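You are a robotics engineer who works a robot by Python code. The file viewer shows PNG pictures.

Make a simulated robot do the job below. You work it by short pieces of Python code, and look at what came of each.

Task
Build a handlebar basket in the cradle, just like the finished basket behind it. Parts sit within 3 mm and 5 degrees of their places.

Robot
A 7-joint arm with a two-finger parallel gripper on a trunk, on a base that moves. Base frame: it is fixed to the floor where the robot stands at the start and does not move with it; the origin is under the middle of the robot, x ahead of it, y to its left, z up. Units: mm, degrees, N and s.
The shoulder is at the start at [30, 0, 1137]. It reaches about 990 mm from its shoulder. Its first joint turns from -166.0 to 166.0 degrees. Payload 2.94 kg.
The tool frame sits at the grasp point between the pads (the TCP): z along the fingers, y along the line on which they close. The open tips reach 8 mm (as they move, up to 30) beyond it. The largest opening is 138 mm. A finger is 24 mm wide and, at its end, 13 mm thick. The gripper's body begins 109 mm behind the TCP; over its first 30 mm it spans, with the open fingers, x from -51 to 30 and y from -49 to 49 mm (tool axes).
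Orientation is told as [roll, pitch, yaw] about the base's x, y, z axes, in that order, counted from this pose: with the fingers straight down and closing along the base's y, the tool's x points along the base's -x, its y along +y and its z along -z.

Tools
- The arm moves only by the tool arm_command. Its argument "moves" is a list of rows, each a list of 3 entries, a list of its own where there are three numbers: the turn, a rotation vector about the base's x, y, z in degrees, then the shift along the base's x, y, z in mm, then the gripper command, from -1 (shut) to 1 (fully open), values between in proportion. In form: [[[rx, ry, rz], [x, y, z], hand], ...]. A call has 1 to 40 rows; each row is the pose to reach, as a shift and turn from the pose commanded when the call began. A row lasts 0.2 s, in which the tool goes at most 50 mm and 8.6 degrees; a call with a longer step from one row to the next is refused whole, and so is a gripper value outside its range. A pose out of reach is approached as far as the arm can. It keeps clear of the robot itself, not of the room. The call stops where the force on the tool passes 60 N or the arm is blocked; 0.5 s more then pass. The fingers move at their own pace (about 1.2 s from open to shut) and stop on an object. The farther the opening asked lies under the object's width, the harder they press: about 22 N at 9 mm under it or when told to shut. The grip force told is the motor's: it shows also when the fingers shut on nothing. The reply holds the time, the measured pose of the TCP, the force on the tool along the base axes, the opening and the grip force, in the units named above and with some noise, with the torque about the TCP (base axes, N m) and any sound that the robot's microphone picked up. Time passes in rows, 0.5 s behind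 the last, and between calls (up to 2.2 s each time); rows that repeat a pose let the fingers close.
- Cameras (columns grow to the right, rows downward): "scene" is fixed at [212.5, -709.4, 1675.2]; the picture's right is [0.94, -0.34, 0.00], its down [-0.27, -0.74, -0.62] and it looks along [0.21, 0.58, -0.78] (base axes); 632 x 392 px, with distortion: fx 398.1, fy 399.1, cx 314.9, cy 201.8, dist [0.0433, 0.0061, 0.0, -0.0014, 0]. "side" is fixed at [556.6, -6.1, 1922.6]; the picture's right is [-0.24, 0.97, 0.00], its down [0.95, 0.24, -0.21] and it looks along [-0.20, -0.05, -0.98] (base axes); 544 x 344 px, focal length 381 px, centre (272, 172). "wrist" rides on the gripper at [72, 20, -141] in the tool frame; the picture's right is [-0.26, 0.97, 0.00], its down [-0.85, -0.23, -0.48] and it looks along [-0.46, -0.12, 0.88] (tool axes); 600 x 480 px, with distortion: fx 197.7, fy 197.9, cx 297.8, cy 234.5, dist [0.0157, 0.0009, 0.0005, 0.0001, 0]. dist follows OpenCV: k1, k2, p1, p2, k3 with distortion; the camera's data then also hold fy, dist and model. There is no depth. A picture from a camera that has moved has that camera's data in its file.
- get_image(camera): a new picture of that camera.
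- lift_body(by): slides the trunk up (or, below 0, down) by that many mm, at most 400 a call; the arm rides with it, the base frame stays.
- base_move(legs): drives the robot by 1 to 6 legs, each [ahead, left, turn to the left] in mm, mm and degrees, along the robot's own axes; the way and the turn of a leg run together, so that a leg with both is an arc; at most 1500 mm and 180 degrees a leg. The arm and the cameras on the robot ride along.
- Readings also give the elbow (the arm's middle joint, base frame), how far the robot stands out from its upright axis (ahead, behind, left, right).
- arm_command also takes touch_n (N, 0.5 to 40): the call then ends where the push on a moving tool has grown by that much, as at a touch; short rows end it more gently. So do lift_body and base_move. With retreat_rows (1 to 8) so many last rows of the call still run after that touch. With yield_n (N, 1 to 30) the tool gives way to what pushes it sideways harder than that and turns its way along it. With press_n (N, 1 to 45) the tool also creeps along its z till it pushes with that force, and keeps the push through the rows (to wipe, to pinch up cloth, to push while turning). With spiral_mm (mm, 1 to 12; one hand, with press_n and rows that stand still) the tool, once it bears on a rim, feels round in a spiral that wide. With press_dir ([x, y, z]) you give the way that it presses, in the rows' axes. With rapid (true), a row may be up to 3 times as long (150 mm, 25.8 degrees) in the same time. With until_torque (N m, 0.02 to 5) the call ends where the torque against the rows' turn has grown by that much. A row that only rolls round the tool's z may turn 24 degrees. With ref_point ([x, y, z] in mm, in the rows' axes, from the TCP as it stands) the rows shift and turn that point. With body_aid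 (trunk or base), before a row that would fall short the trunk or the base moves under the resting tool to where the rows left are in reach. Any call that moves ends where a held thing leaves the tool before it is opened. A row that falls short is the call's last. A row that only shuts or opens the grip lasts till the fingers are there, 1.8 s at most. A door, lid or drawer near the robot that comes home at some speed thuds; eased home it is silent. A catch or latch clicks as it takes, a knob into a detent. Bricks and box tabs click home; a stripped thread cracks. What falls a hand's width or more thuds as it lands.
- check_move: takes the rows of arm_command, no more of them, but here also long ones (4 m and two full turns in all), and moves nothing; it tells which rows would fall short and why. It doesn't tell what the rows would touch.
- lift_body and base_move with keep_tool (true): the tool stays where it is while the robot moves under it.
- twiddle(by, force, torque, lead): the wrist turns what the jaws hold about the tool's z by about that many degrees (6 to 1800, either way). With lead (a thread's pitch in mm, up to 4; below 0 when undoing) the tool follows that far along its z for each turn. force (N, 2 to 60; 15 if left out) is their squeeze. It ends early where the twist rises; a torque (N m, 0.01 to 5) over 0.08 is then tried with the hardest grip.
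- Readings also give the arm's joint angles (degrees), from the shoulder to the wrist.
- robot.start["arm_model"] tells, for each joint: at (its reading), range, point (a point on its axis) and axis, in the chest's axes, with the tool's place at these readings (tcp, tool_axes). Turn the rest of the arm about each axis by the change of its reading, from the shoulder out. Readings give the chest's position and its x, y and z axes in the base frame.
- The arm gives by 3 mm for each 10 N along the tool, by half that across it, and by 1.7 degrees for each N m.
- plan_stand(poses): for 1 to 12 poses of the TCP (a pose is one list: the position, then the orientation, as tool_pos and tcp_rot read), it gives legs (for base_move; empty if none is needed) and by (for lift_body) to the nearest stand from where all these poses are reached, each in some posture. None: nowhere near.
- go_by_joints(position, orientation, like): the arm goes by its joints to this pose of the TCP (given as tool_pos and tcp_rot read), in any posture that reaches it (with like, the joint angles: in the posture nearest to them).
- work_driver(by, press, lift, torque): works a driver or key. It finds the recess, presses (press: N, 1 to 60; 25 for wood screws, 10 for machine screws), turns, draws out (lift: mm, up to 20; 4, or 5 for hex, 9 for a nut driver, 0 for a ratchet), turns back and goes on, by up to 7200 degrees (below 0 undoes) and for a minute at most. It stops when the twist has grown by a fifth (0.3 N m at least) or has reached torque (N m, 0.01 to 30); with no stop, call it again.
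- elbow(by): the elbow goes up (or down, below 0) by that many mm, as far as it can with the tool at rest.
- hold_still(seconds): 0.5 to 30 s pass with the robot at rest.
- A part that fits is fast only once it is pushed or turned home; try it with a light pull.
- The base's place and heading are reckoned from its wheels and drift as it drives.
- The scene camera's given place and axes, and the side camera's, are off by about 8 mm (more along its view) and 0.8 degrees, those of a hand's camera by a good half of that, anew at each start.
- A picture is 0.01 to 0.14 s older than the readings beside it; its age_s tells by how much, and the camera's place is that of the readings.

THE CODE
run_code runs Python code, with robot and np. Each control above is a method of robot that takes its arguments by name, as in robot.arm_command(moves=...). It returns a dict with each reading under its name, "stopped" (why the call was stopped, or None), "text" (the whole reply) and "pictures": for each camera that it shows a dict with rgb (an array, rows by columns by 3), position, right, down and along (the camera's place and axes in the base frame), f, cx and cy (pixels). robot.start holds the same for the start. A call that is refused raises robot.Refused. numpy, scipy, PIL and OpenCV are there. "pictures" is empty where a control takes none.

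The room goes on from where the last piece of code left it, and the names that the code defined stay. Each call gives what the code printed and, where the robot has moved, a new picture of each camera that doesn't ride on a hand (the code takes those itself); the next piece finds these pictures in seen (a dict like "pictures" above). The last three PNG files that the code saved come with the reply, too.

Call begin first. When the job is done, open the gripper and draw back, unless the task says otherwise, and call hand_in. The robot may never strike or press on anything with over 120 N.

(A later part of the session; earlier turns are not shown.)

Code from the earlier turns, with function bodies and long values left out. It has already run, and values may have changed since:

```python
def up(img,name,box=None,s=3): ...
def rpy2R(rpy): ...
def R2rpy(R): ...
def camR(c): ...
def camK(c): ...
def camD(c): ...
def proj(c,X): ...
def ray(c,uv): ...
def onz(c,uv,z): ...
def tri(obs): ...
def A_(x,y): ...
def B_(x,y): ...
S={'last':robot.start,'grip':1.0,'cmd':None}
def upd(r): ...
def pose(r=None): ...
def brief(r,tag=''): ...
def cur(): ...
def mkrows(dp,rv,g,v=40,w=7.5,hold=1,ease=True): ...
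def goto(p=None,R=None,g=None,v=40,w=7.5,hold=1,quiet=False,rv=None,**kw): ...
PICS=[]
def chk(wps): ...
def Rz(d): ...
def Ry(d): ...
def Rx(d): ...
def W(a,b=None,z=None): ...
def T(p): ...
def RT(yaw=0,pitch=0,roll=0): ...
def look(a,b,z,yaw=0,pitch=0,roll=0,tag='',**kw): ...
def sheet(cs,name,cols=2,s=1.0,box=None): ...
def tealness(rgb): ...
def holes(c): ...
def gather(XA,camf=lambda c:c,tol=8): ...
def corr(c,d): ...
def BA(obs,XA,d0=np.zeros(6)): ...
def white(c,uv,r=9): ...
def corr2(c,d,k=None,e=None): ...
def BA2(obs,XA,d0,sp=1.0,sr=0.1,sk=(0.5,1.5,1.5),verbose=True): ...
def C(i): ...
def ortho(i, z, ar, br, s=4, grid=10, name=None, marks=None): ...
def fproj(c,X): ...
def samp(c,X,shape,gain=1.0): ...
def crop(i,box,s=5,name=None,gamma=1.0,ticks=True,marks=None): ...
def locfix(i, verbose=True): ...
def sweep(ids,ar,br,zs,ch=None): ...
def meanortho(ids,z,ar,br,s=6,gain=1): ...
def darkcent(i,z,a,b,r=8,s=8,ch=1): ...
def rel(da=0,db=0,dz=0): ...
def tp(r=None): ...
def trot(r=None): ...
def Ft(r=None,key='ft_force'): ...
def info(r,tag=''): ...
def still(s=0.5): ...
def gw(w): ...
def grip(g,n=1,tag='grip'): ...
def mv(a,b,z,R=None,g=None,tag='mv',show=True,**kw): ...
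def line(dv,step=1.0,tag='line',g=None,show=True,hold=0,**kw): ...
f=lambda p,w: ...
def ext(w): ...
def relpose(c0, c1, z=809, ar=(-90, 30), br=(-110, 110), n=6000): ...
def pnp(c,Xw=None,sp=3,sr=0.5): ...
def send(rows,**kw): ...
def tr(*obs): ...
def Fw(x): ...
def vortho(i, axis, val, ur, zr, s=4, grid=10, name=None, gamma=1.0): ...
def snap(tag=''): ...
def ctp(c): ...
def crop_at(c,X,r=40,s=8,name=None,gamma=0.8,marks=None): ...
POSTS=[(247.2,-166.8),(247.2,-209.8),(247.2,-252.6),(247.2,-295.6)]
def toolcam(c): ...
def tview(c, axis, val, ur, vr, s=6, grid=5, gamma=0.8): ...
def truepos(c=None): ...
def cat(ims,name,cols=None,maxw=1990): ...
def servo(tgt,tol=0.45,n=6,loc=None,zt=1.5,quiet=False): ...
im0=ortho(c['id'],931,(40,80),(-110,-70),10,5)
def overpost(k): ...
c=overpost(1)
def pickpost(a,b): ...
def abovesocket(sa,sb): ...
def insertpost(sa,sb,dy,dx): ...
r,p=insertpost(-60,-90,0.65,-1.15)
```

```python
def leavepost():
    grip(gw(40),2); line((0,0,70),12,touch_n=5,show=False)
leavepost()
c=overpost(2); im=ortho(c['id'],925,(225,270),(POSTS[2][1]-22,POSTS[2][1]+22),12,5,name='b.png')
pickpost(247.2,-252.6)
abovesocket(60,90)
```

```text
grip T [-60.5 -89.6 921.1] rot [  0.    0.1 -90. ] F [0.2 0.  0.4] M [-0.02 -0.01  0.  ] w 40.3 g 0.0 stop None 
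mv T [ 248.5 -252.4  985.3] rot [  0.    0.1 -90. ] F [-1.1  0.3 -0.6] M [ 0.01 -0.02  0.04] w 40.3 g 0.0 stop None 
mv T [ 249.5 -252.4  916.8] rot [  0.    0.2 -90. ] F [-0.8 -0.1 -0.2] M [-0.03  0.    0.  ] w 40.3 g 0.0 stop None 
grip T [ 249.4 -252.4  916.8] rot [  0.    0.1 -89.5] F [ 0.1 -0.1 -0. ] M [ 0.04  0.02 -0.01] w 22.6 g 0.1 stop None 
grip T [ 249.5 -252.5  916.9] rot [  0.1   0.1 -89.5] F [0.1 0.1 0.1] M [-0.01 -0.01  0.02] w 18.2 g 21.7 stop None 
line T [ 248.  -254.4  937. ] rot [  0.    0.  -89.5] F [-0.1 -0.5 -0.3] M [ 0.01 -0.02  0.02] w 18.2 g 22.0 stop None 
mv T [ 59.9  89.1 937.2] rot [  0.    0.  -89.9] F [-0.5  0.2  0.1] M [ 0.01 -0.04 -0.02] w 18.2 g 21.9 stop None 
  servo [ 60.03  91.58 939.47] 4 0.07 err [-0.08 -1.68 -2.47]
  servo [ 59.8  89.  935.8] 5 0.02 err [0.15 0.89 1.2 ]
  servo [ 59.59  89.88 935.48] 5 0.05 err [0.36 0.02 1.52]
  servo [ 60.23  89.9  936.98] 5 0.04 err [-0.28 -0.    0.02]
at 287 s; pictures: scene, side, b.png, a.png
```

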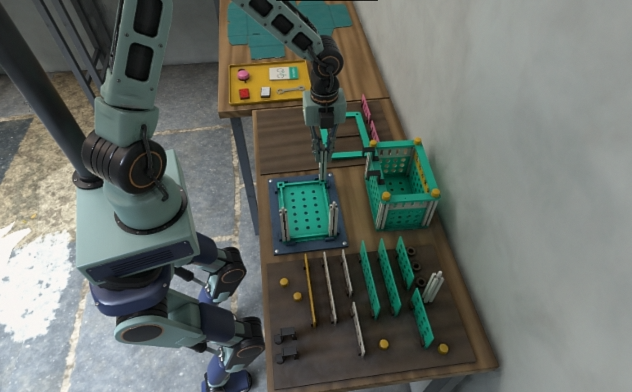

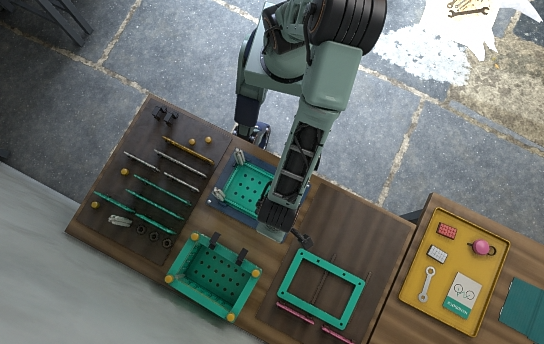

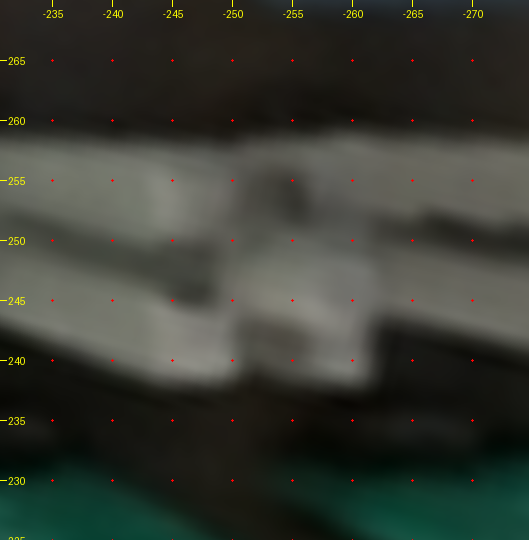

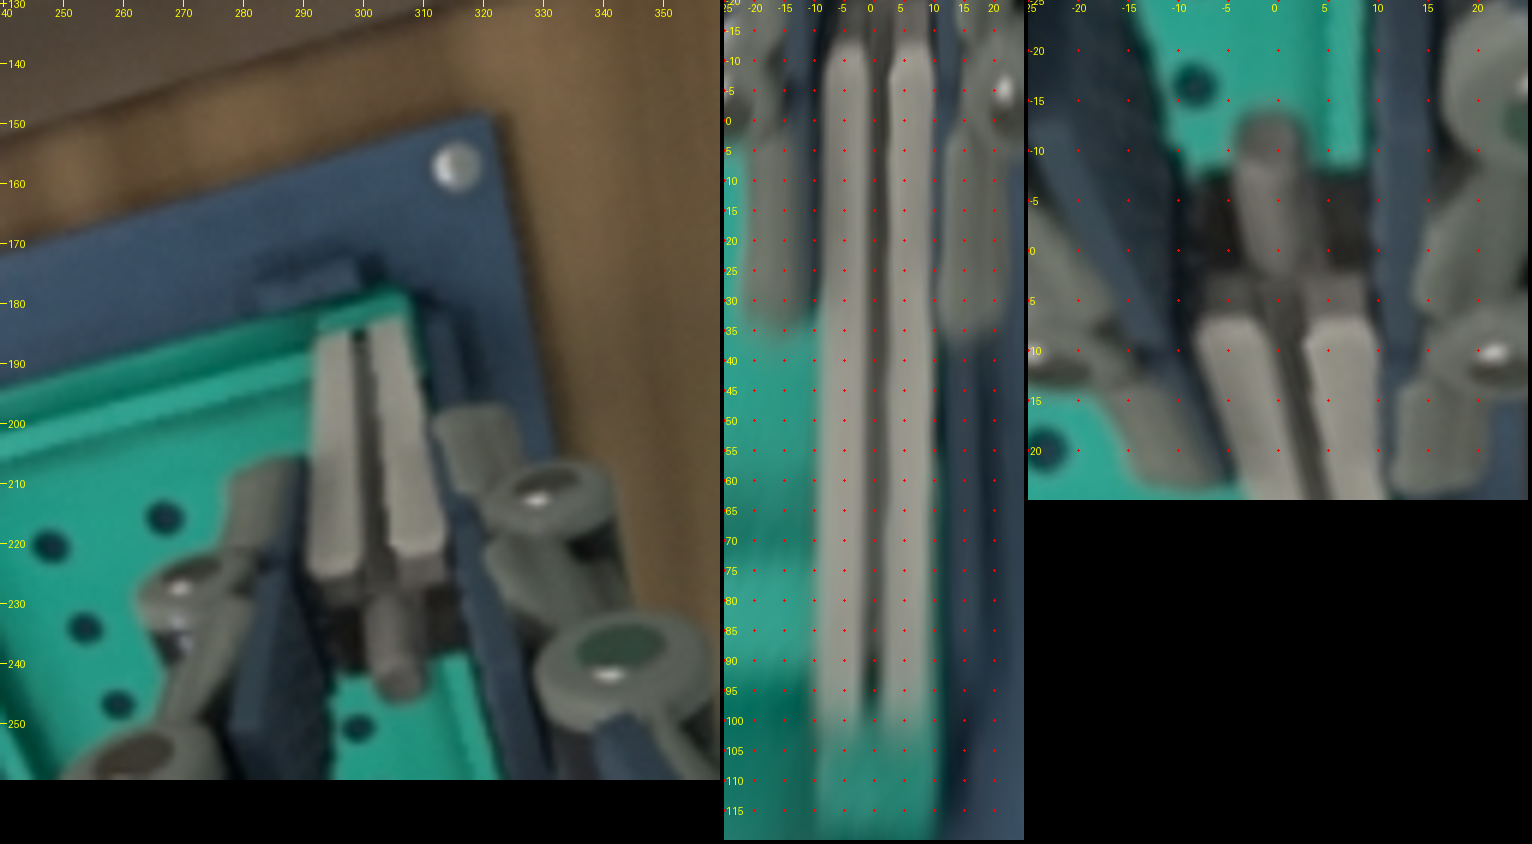

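```python
r,p=insertpost(60,90,-0.6,-0.5)
if p[2]<926:
    r=line((0,0,-6),0.4,touch_n=10); print(truepos())
crop(-1,(240,130,360,260),6,'a.png',0.9)
```

```text
servo [ 59.9   89.12 936.64] 3 0.04 err [0.66 1.27 0.36]
  few marks
line T [ 59.8  89.3 922.9] rot [  0.2   0.  -89.9] F [-0.8 -0.5  0.5] M [-0.04 -0.09 -0.03] w 18.2 g 21.6 stop stopped in row 34: the force on the tool changed by as much as was asked; the commanded pose now lies on the row's line, as far along as the tool got heard: snap
(array([ 60.08,  89.22, 923.25]), 2, np.float64(0.01))
line T [ 59.9  89.4 922.8] rot [  0.2   0.  -90. ] F [-0.9  0.4 -0.2] M [ 0.02 -0.07 -0.06] w 18.2 g 22.4 stop stopped in row 11: the force on the tool changed by as much as was asked; the commanded pose now lies on the row's line, as far along as the tool got 
(array([ 60.22,  89.27, 923.17]), 3, np.float64(0.02))
at 297 s; pictures: scene, side, a.png
```

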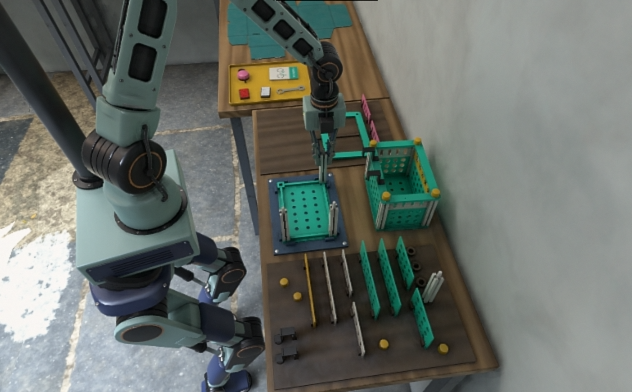

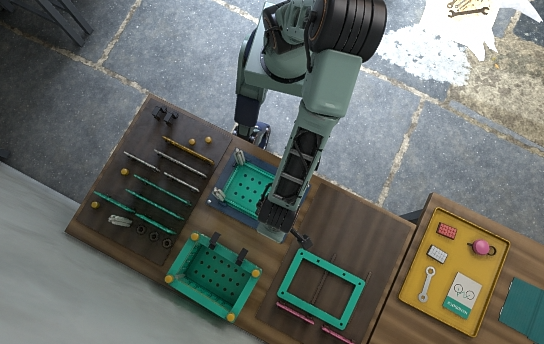

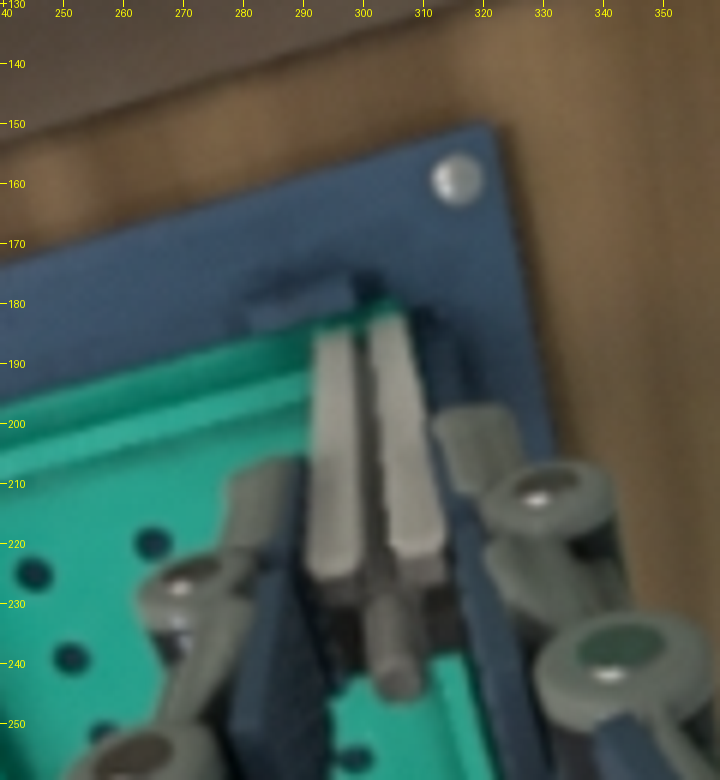

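```python
leavepost()
mv(tp()[0],tp()[1],1020,RT(-90),show=False); mv(60,-60,1020,RT(-90),show=False)
c=overpost(3); im=ortho(c['id'],925,(225,270),(POSTS[3][1]-22,POSTS[3][1]+22),12,5,name='b.png')
pickpost(247.2,-295.6)
sk=T(Fw([-60,90,9]))
mv(120,-170,1080,RT(-90),v=30,show=False)
mv(20,-60,1080,RT(0),v=30,show=False); mv(sk[0]+0.5,sk[1]-0.3,1080,RT(90),v=30); mv(sk[0]+0.5,sk[1]-0.3,945,RT(90),v=20,show=False)
mv(sk[0]+0.5,sk[1]-0.3,937,RT(90),v=5)
servo([sk[0]+0.5,sk[1]-0.3,937]); c=PICS[-1]
cat([crop(c,(240,130,360,260),6,None,0.9),tview(c,'x',9,(-25,25),(-20,120),6),tview(c,'z',-8,(-25,25),(-25,25),10)],'a.png',3)
```

```text
grip T [ 59.6  89.2 922.6] rot [ -0.3   0.1 -90.1] F [-0.2 -0.2  0.1] M [-0.01 -0.03 -0.01] w 40.7 g 0.0 stop None 
mv T [ 246.8 -296.6  984.6] rot [ -0.2   0.  -90. ] F [ 0.1 -0.9 -0.6] M [ 0.01 -0.01  0.02] w 40.7 g 0.1 stop None 
mv T [ 246.5 -296.7  917.8] rot [ -0.1   0.  -90. ] F [ 0.5 -0.9  0.1] M [ 0.01 -0.02  0.  ] w 40.7 g 0.0 stop None 
grip T [ 246.4 -296.8  917.8] rot [ -0.1   0.  -90. ] F [-0.2 -0.3 -0. ] M [0.01 0.02 0.01] w 22.5 g 0.1 stop None 
grip T [ 246.4 -296.8  917.8] rot [ -0.1   0.  -90. ] F [-0.2  0.  -0.1] M [0.01 0.01 0.  ] w 18.1 g 19.1 stop None 
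line T [ 247.8 -294.8  937.2] rot [ -0.1   0.  -90. ] F [-0.2  0.5 -0.3] M [-0.01 -0.    0.01] w 18.1 g 18.9 stop None 
mv T [ -59.7   88.5 1078.5] rot [ 0.  -0.1 90.1] F [ 0.2  0.6 -0.8] M [-0.01 -0.    0.01] w 18.1 g 19.1 stop None 
mv T [-58.9  88.7 935.3] rot [ 0.  -0.1 90.1] F [ 0.2 -0.3  0.2] M [0.05 0.01 0.01] w 18.1 g 19.1 stop None 
  servo [-58.27  88.7  936.5 ] 18 0.04 err [-0.77  0.81  0.5 ]
  servo [-59.53  89.81 937.42] 18 0.05 err [ 0.49 -0.3  -0.42]
  servo [-59.59  89.81 937.24] 18 0.05 err [ 0.55 -0.3  -0.24]
  servo [-58.6   89.39 936.95] 18 0.05 err [-0.44  0.12  0.05]
at 333 s; pictures: scene, side, b.png, a.png
```

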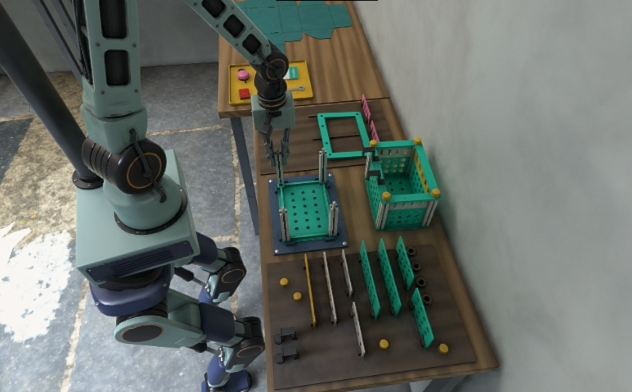

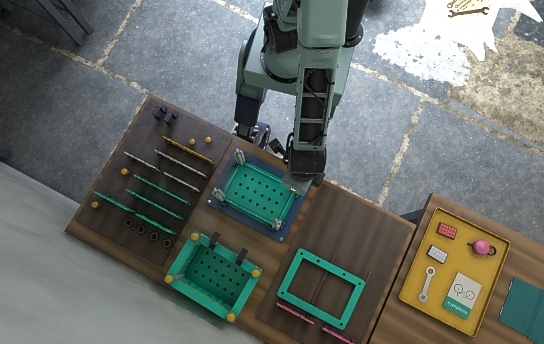

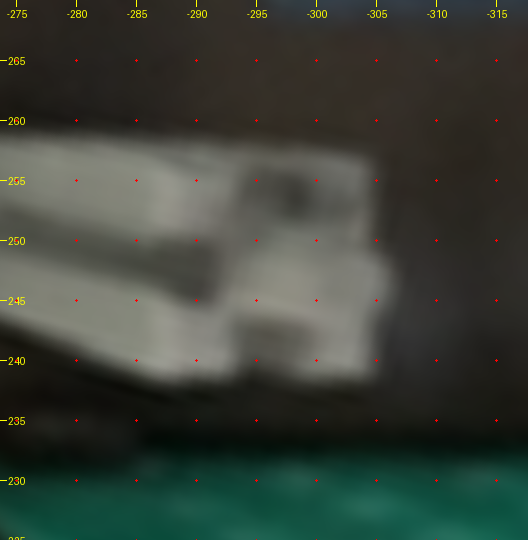

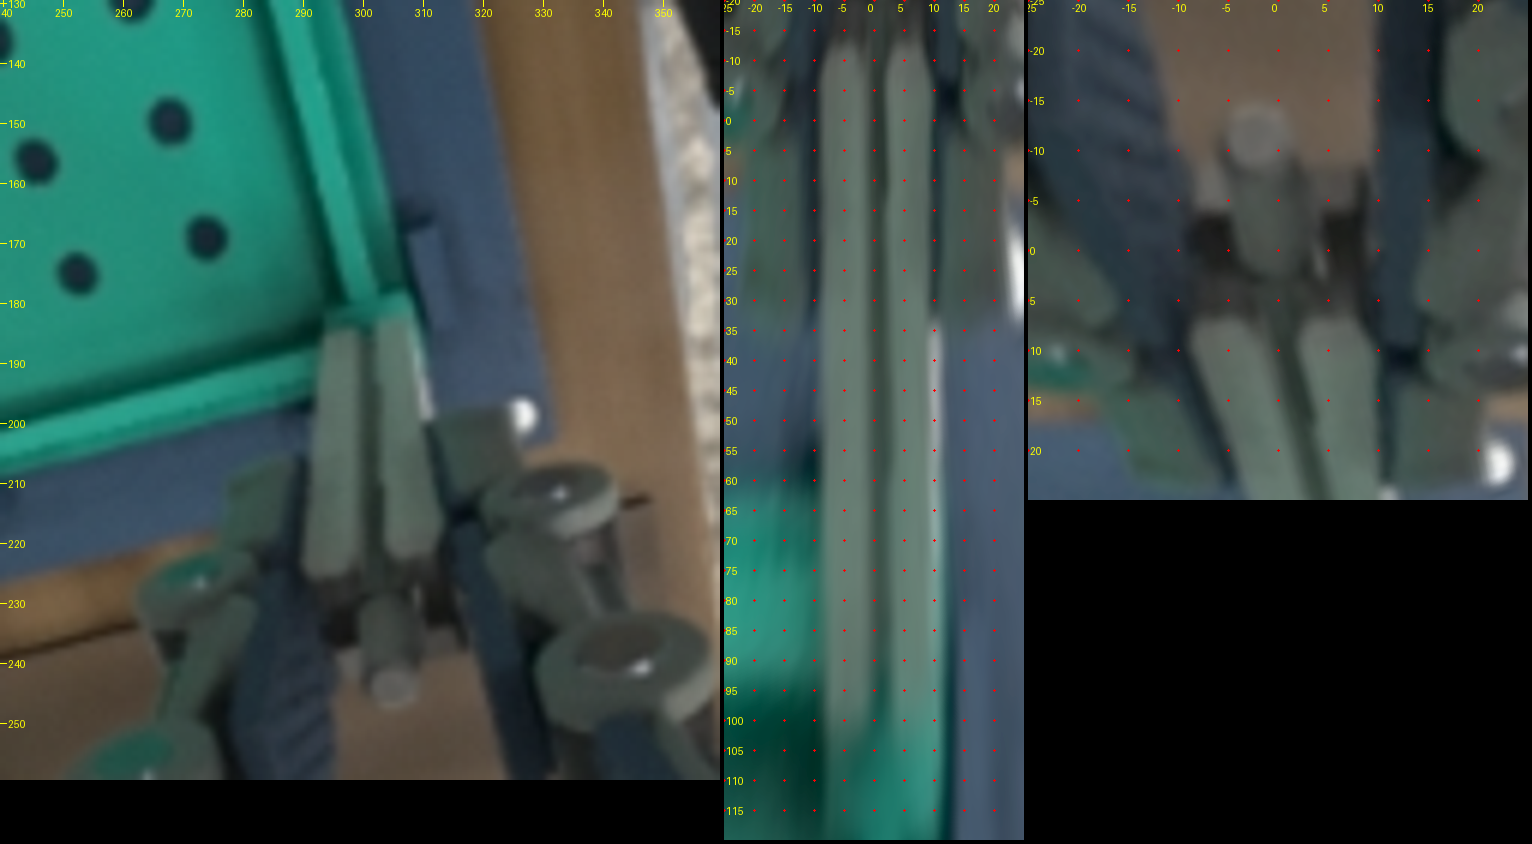

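```python
r=line((0,0,-17),0.5,touch_n=4); p=truepos(); print(p)
if p[0][2]<926:
    r=line((0,0,-6),0.4,touch_n=10); print(truepos())
    leavepost()
    mv(tp()[0],tp()[1],1000,RT(90),show=False)
    ids=[]
    for a,b,y in ((0,40,90),(40,0,15),(0,-40,-75)):
        c=look(a,b,1000,y,g=1.0); print(truepos(c)); ids.append(c['id'])
    cat([ortho(i,931,(-90,90),(-120,120),4) for i in ids],'a.png',2)
```

```text
line T [-59.6  90.2 922. ] rot [-0.1  0.  90.1] F [-1.2 -0.9  0.4] M [-0.02 -0.02 -0.03] w 18.1 g 19.4 stop stopped in row 31: the force on the tool changed by as much as was asked; the commanded pose now lies on the row's line, as far along as the tool got heard: snap
(array([-58.96,  89.48, 922.44]), 18, np.float64(0.04))
line T [-59.7  90.3 922. ] rot [ 0.  0. 90.] F [-1.2  0.2  0.7] M [-0.05  0.01 -0.04] w 18.1 g 19.0 stop stopped in row 11: the force on the tool changed by as much as was asked; the commanded pose now lies on the row's line, as far along as the tool got 
(array([-59.08,  89.46, 922.48]), 18, np.float64(0.04))
grip T [-56.6  91.4 921.7] rot [ 0.1  0.  90. ] F [-0.6 -0.3 -0. ] M [ 0.01 -0.02  0.01] w 40.3 g 0.1 stop None 
108  T [ -0.37  40.32 999.3 ] [0.1, 0.3, 77.7] err [-0.29  0.39 -0.7 ] q [-26.7, 8.7, -20.3, 125.4, 3.9, 46.6, -73.9]
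(array([ -0.95,  40.09, 999.55]), 18, np.float64(0.06))
109  T [  39.84    0.26 1000.4 ] [0.2, 0.0, 2.6] err [-0.1   0.29  0.4 ] q [-30.0, 14.0, -33.6, 120.3, 10.6, 48.4, -12.5]
(array([  40.11,    0.31, 1000.3 ]), 18, np.float64(0.05))
110  T [ -0.64 -39.43 999.9 ] [-0.1, 0.2, -87.2] err [-0.5  0.7 -0.1] q [-40.5, 8.3, -48.4, 128.7, 8.8, 46.2, 73.3]
(array([ -0.23, -39.88, 999.46]), 18, np.float64(0.05))
at 356 s; pictures: scene, side, a.png
```

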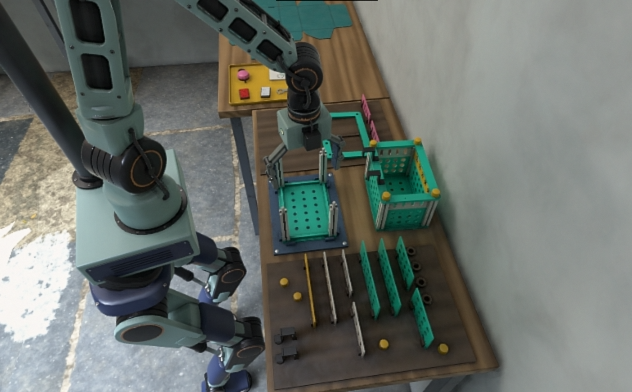

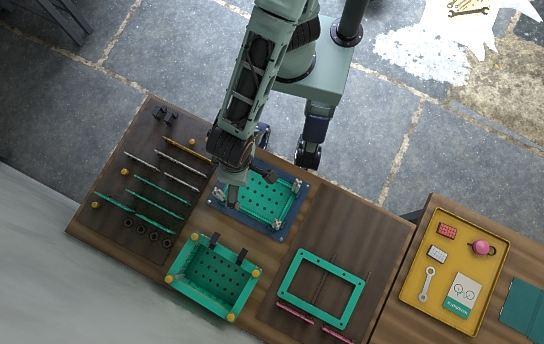

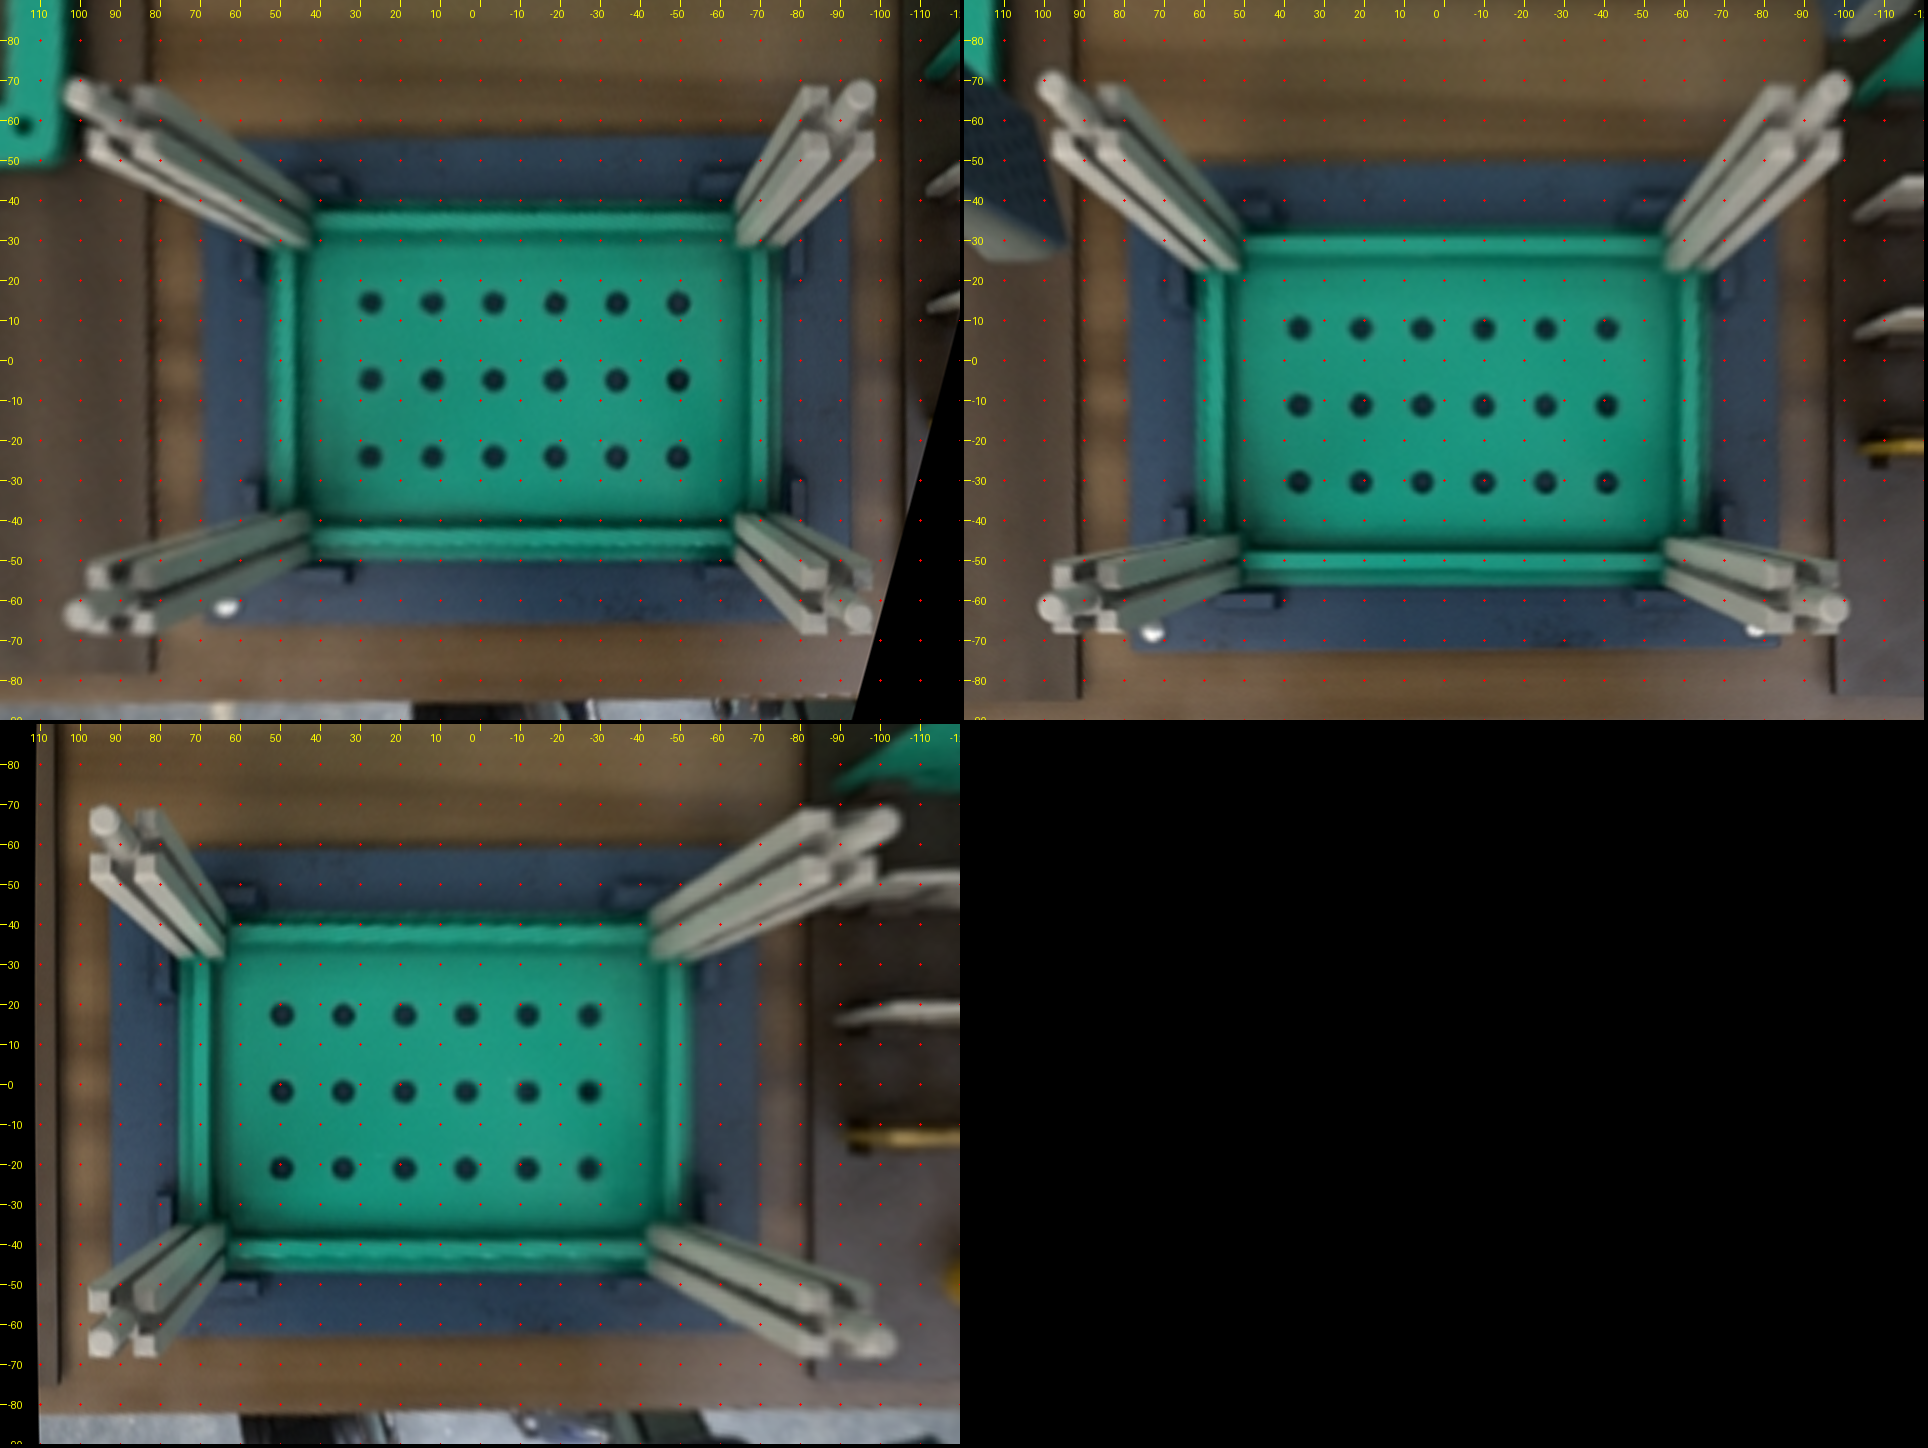

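```python
ims=[]
for sa,sb in ((60,90),(60,-90),(-60,90),(-60,-90)):
    p=T(Fw([sa,sb,0]))
    ar=(p[0]-14,p[0]+14);br=(p[1]-14,p[1]+14)
    print((sa,sb),p[:2],sweep(ids,(p[0]-5,p[0]+5),(p[1]-5,p[1]+5),np.arange(940,956,0.5),ch=lambda m:m[...,0]))
    for i in ids[:1]+ids[2:]:
        ims.append(ortho(i,948,ar,br,8,5)); ims.append(ortho(i,931,ar,br,8,5))
cat(ims,'a.png',8)
cat([vortho(19,0,118.7,(-340,-145),(800,890),4.5),vortho(19,0,210.2,(-415,-150),(800,890),4),vortho(20,0,-20,(-340,-145),(800,860),4.5),vortho(21,0,26.3,(-340,-145),(800,860),4.5),vortho(20,0,72.3,(-415,-150),(800,860),4.5),vortho(21,0,118.7,(-340,-145),(800,890),4)],'b.png')
```

```text
(60, 90) [60.46 89.6 ] (np.float64(950.0), np.float64(0.9537308743435101))
(60, -90) [ 60.14 -90.4 ] (np.float64(950.0), np.float64(0.9690705750601061))
(-60, 90) [-59.54  89.8 ] (np.float64(940.0), np.float64(0.7982834425872164))
(-60, -90) [-59.86 -90.2 ] (np.float64(940.0), np.float64(0.8368722452692882))
at 356 s; pictures: a.png, b.png
```

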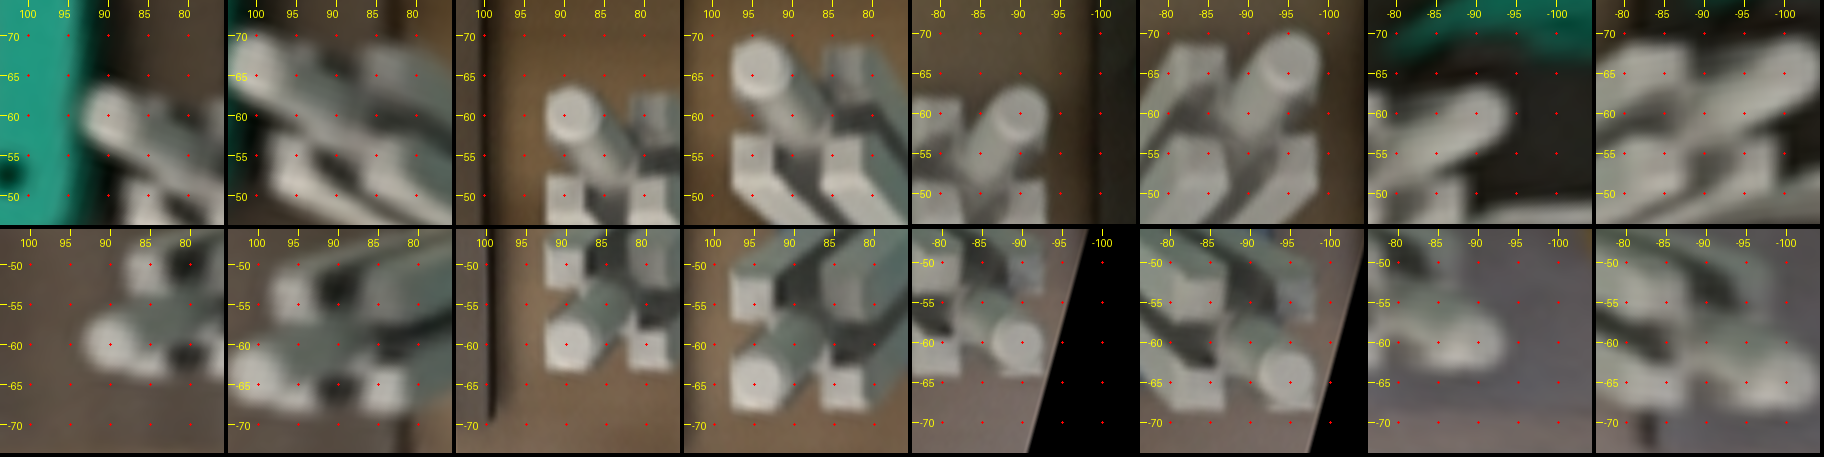

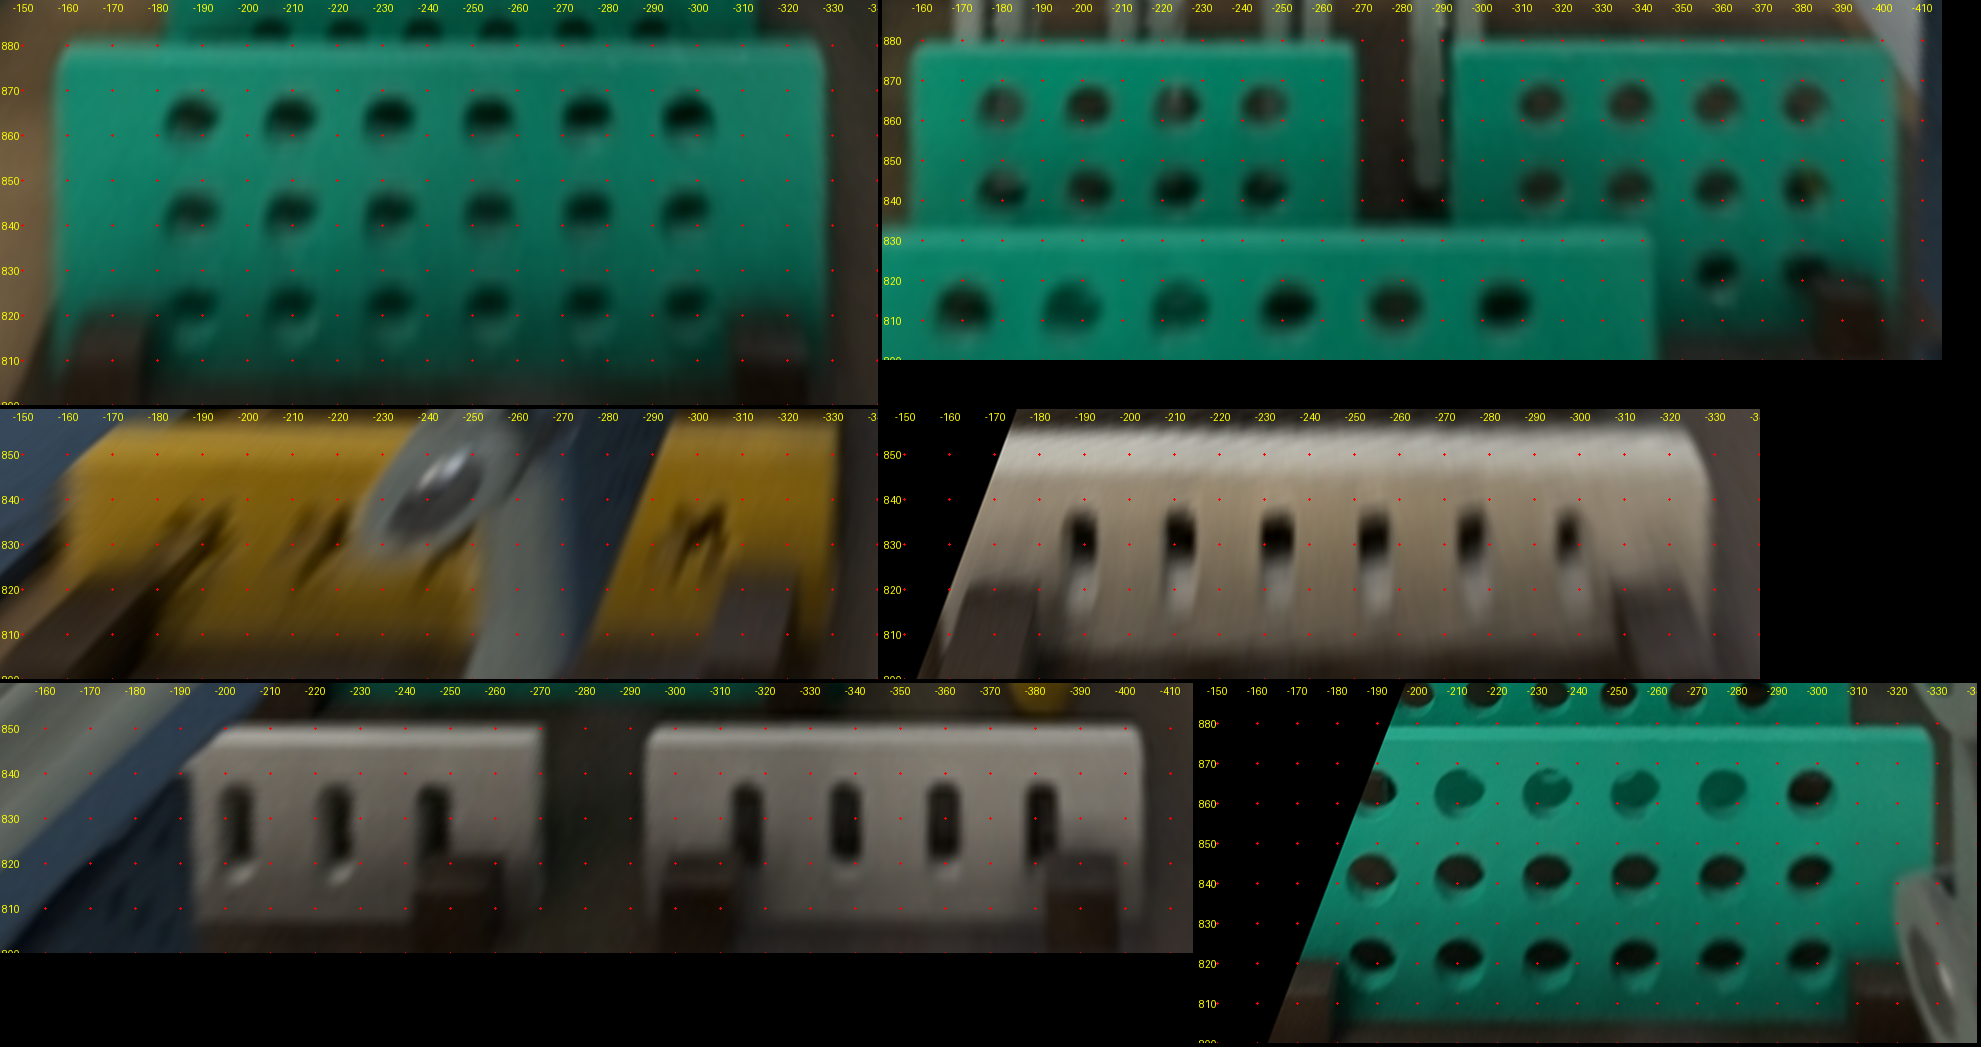

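```python
r=upd(robot.elbow(by=40)); print(r['joint angles'],r['elbow'],r['stopped']); 
grip(gw(22))
mv(0,-40,1030,RT(0),show=False); mv(120.5,-243,1030,RT(90),show=False); mv(120.5,-243,930,RT(90),v=20)
print(S['last']['joint angles'])
c=snap('panel1'); print(c['id'],ctp(c))
cat([crop(c,(150,20,450,340),3,None,0.8),ortho(c['id'],876.3,(105,135),(-340,-145),9,5)],'a.png',1)
```

```text
[-40.5, 8.3, -48.4, 128.7, 8.8, 46.2, 73.3] [124.7, -64.0, 1490.6] None
grip T [ -0.7 -39.  999.7] rot [ -0.1   0.1 -75. ] F [0.  0.  0.1] M [-0.02  0.03  0.01] w 21.7 g 0.2 stop None 
mv T [ 120.8 -242.7  929.5] rot [-0.2 -0.2 89.9] F [ 0.3 -0.9 -0.1] M [-0.01 -0.02  0.  ] w 21.7 g 0.1 stop None 
[9.6, 34.6, -28.5, 103.7, 22.0, 47.1, -126.5]
111 [ 120.79 -242.54  929.68]
at 367 s; pictures: scene, side, a.png
```

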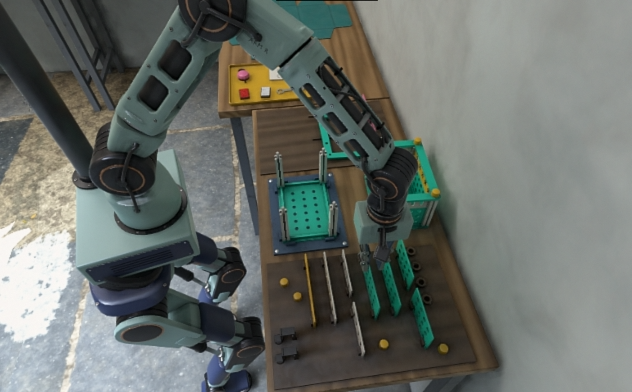

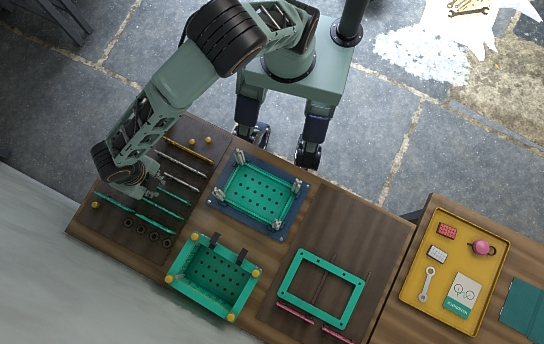

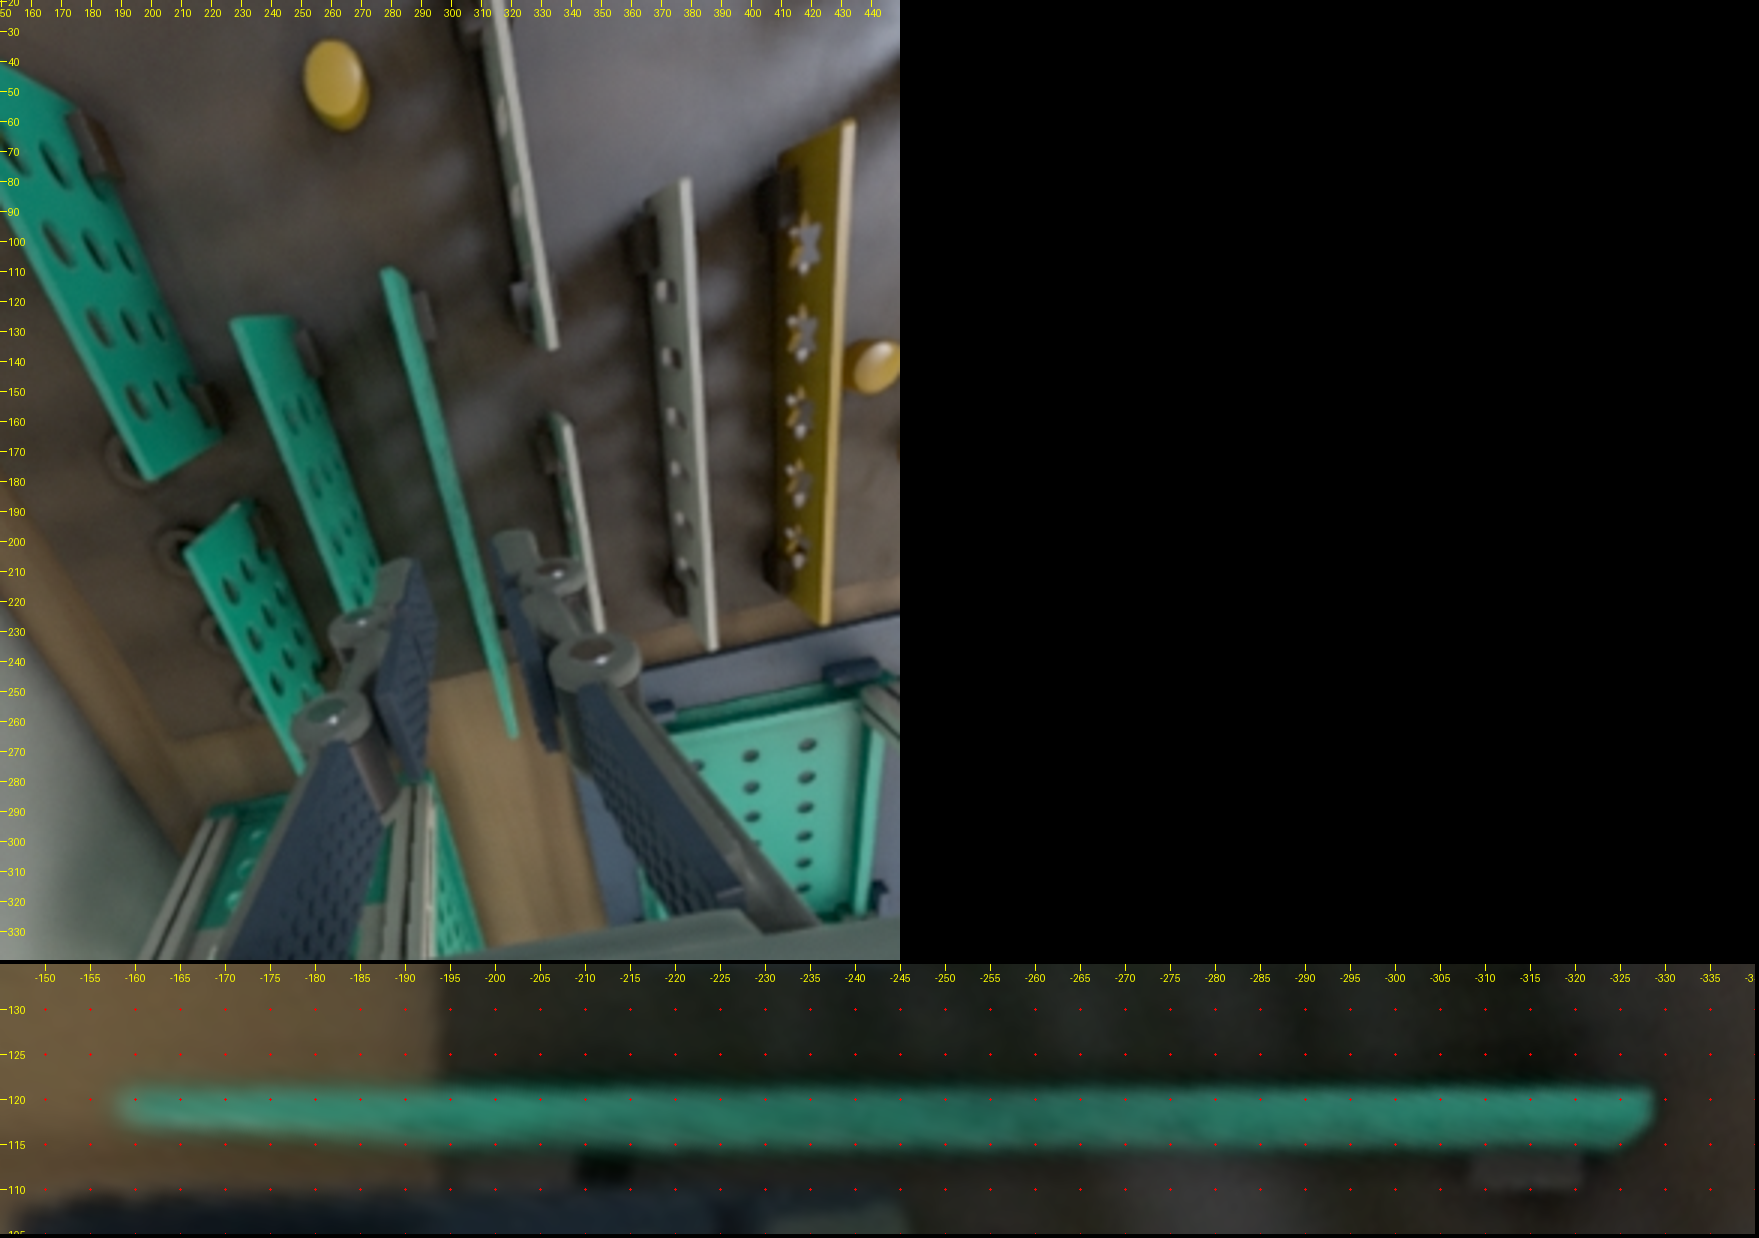

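```python
def pickpanel(a,b,yaw,ztop,up=30):
    zt=ztop+2
    mv(a,b,zt+30,RT(yaw),v=10,show=False); r=mv(a,b,zt,RT(yaw),v=6,touch_n=5); assert r['stopped'] is None
    c0=snap('pre'); grip(gw(10)); r=grip(-1,2); c1=snap('gripped'); print('grip at',ctp(c1))
    assert 1<r['width']<6
    r=line((0,0,up),2.5,touch_n=10,hold=1); assert r['stopped'] is None
    return c0,c1,snap('lifted')
cs=pickpanel(119.9,-243.3,90,876.3)
c=cs[2]
cat([crop(k,(240,60,400,330),4,None,0.8) for k in cs]+[tview(c,'z',2,(-15,15),(-100,100),9).rotate(90,expand=True)],'a.png')
```

```text
mv T [ 121.  -242.1  875.8] rot [-0.1  0.3 89.9] F [-0.4 -0.3  0.9] M [ 0.03 -0.02 -0.03] w 21.7 g 0.0 stop None 
grip T [ 121.  -242.1  875.8] rot [-0.1  0.3 89.9] F [-0.1  0.   0.2] M [ 0.   -0.01 -0.04] w 8.9 g 0.1 stop None 
grip T [ 121.  -242.1  875.7] rot [-0.1  0.3 89.9] F [-0.  -0.1 -0.1] M [-0.    0.01  0.  ] w 2.9 g 19.1 stop None 
grip at [ 120.03 -242.68  876.87]
line T [ 120.1 -242.8  908.7] rot [-0.1  0.3 89.9] F [-0.3  0.6 -0.5] M [ 0.03 -0.04  0.  ] w 2.9 g 18.8 stop None
at 374 s; pictures: scene, side, a.png
```

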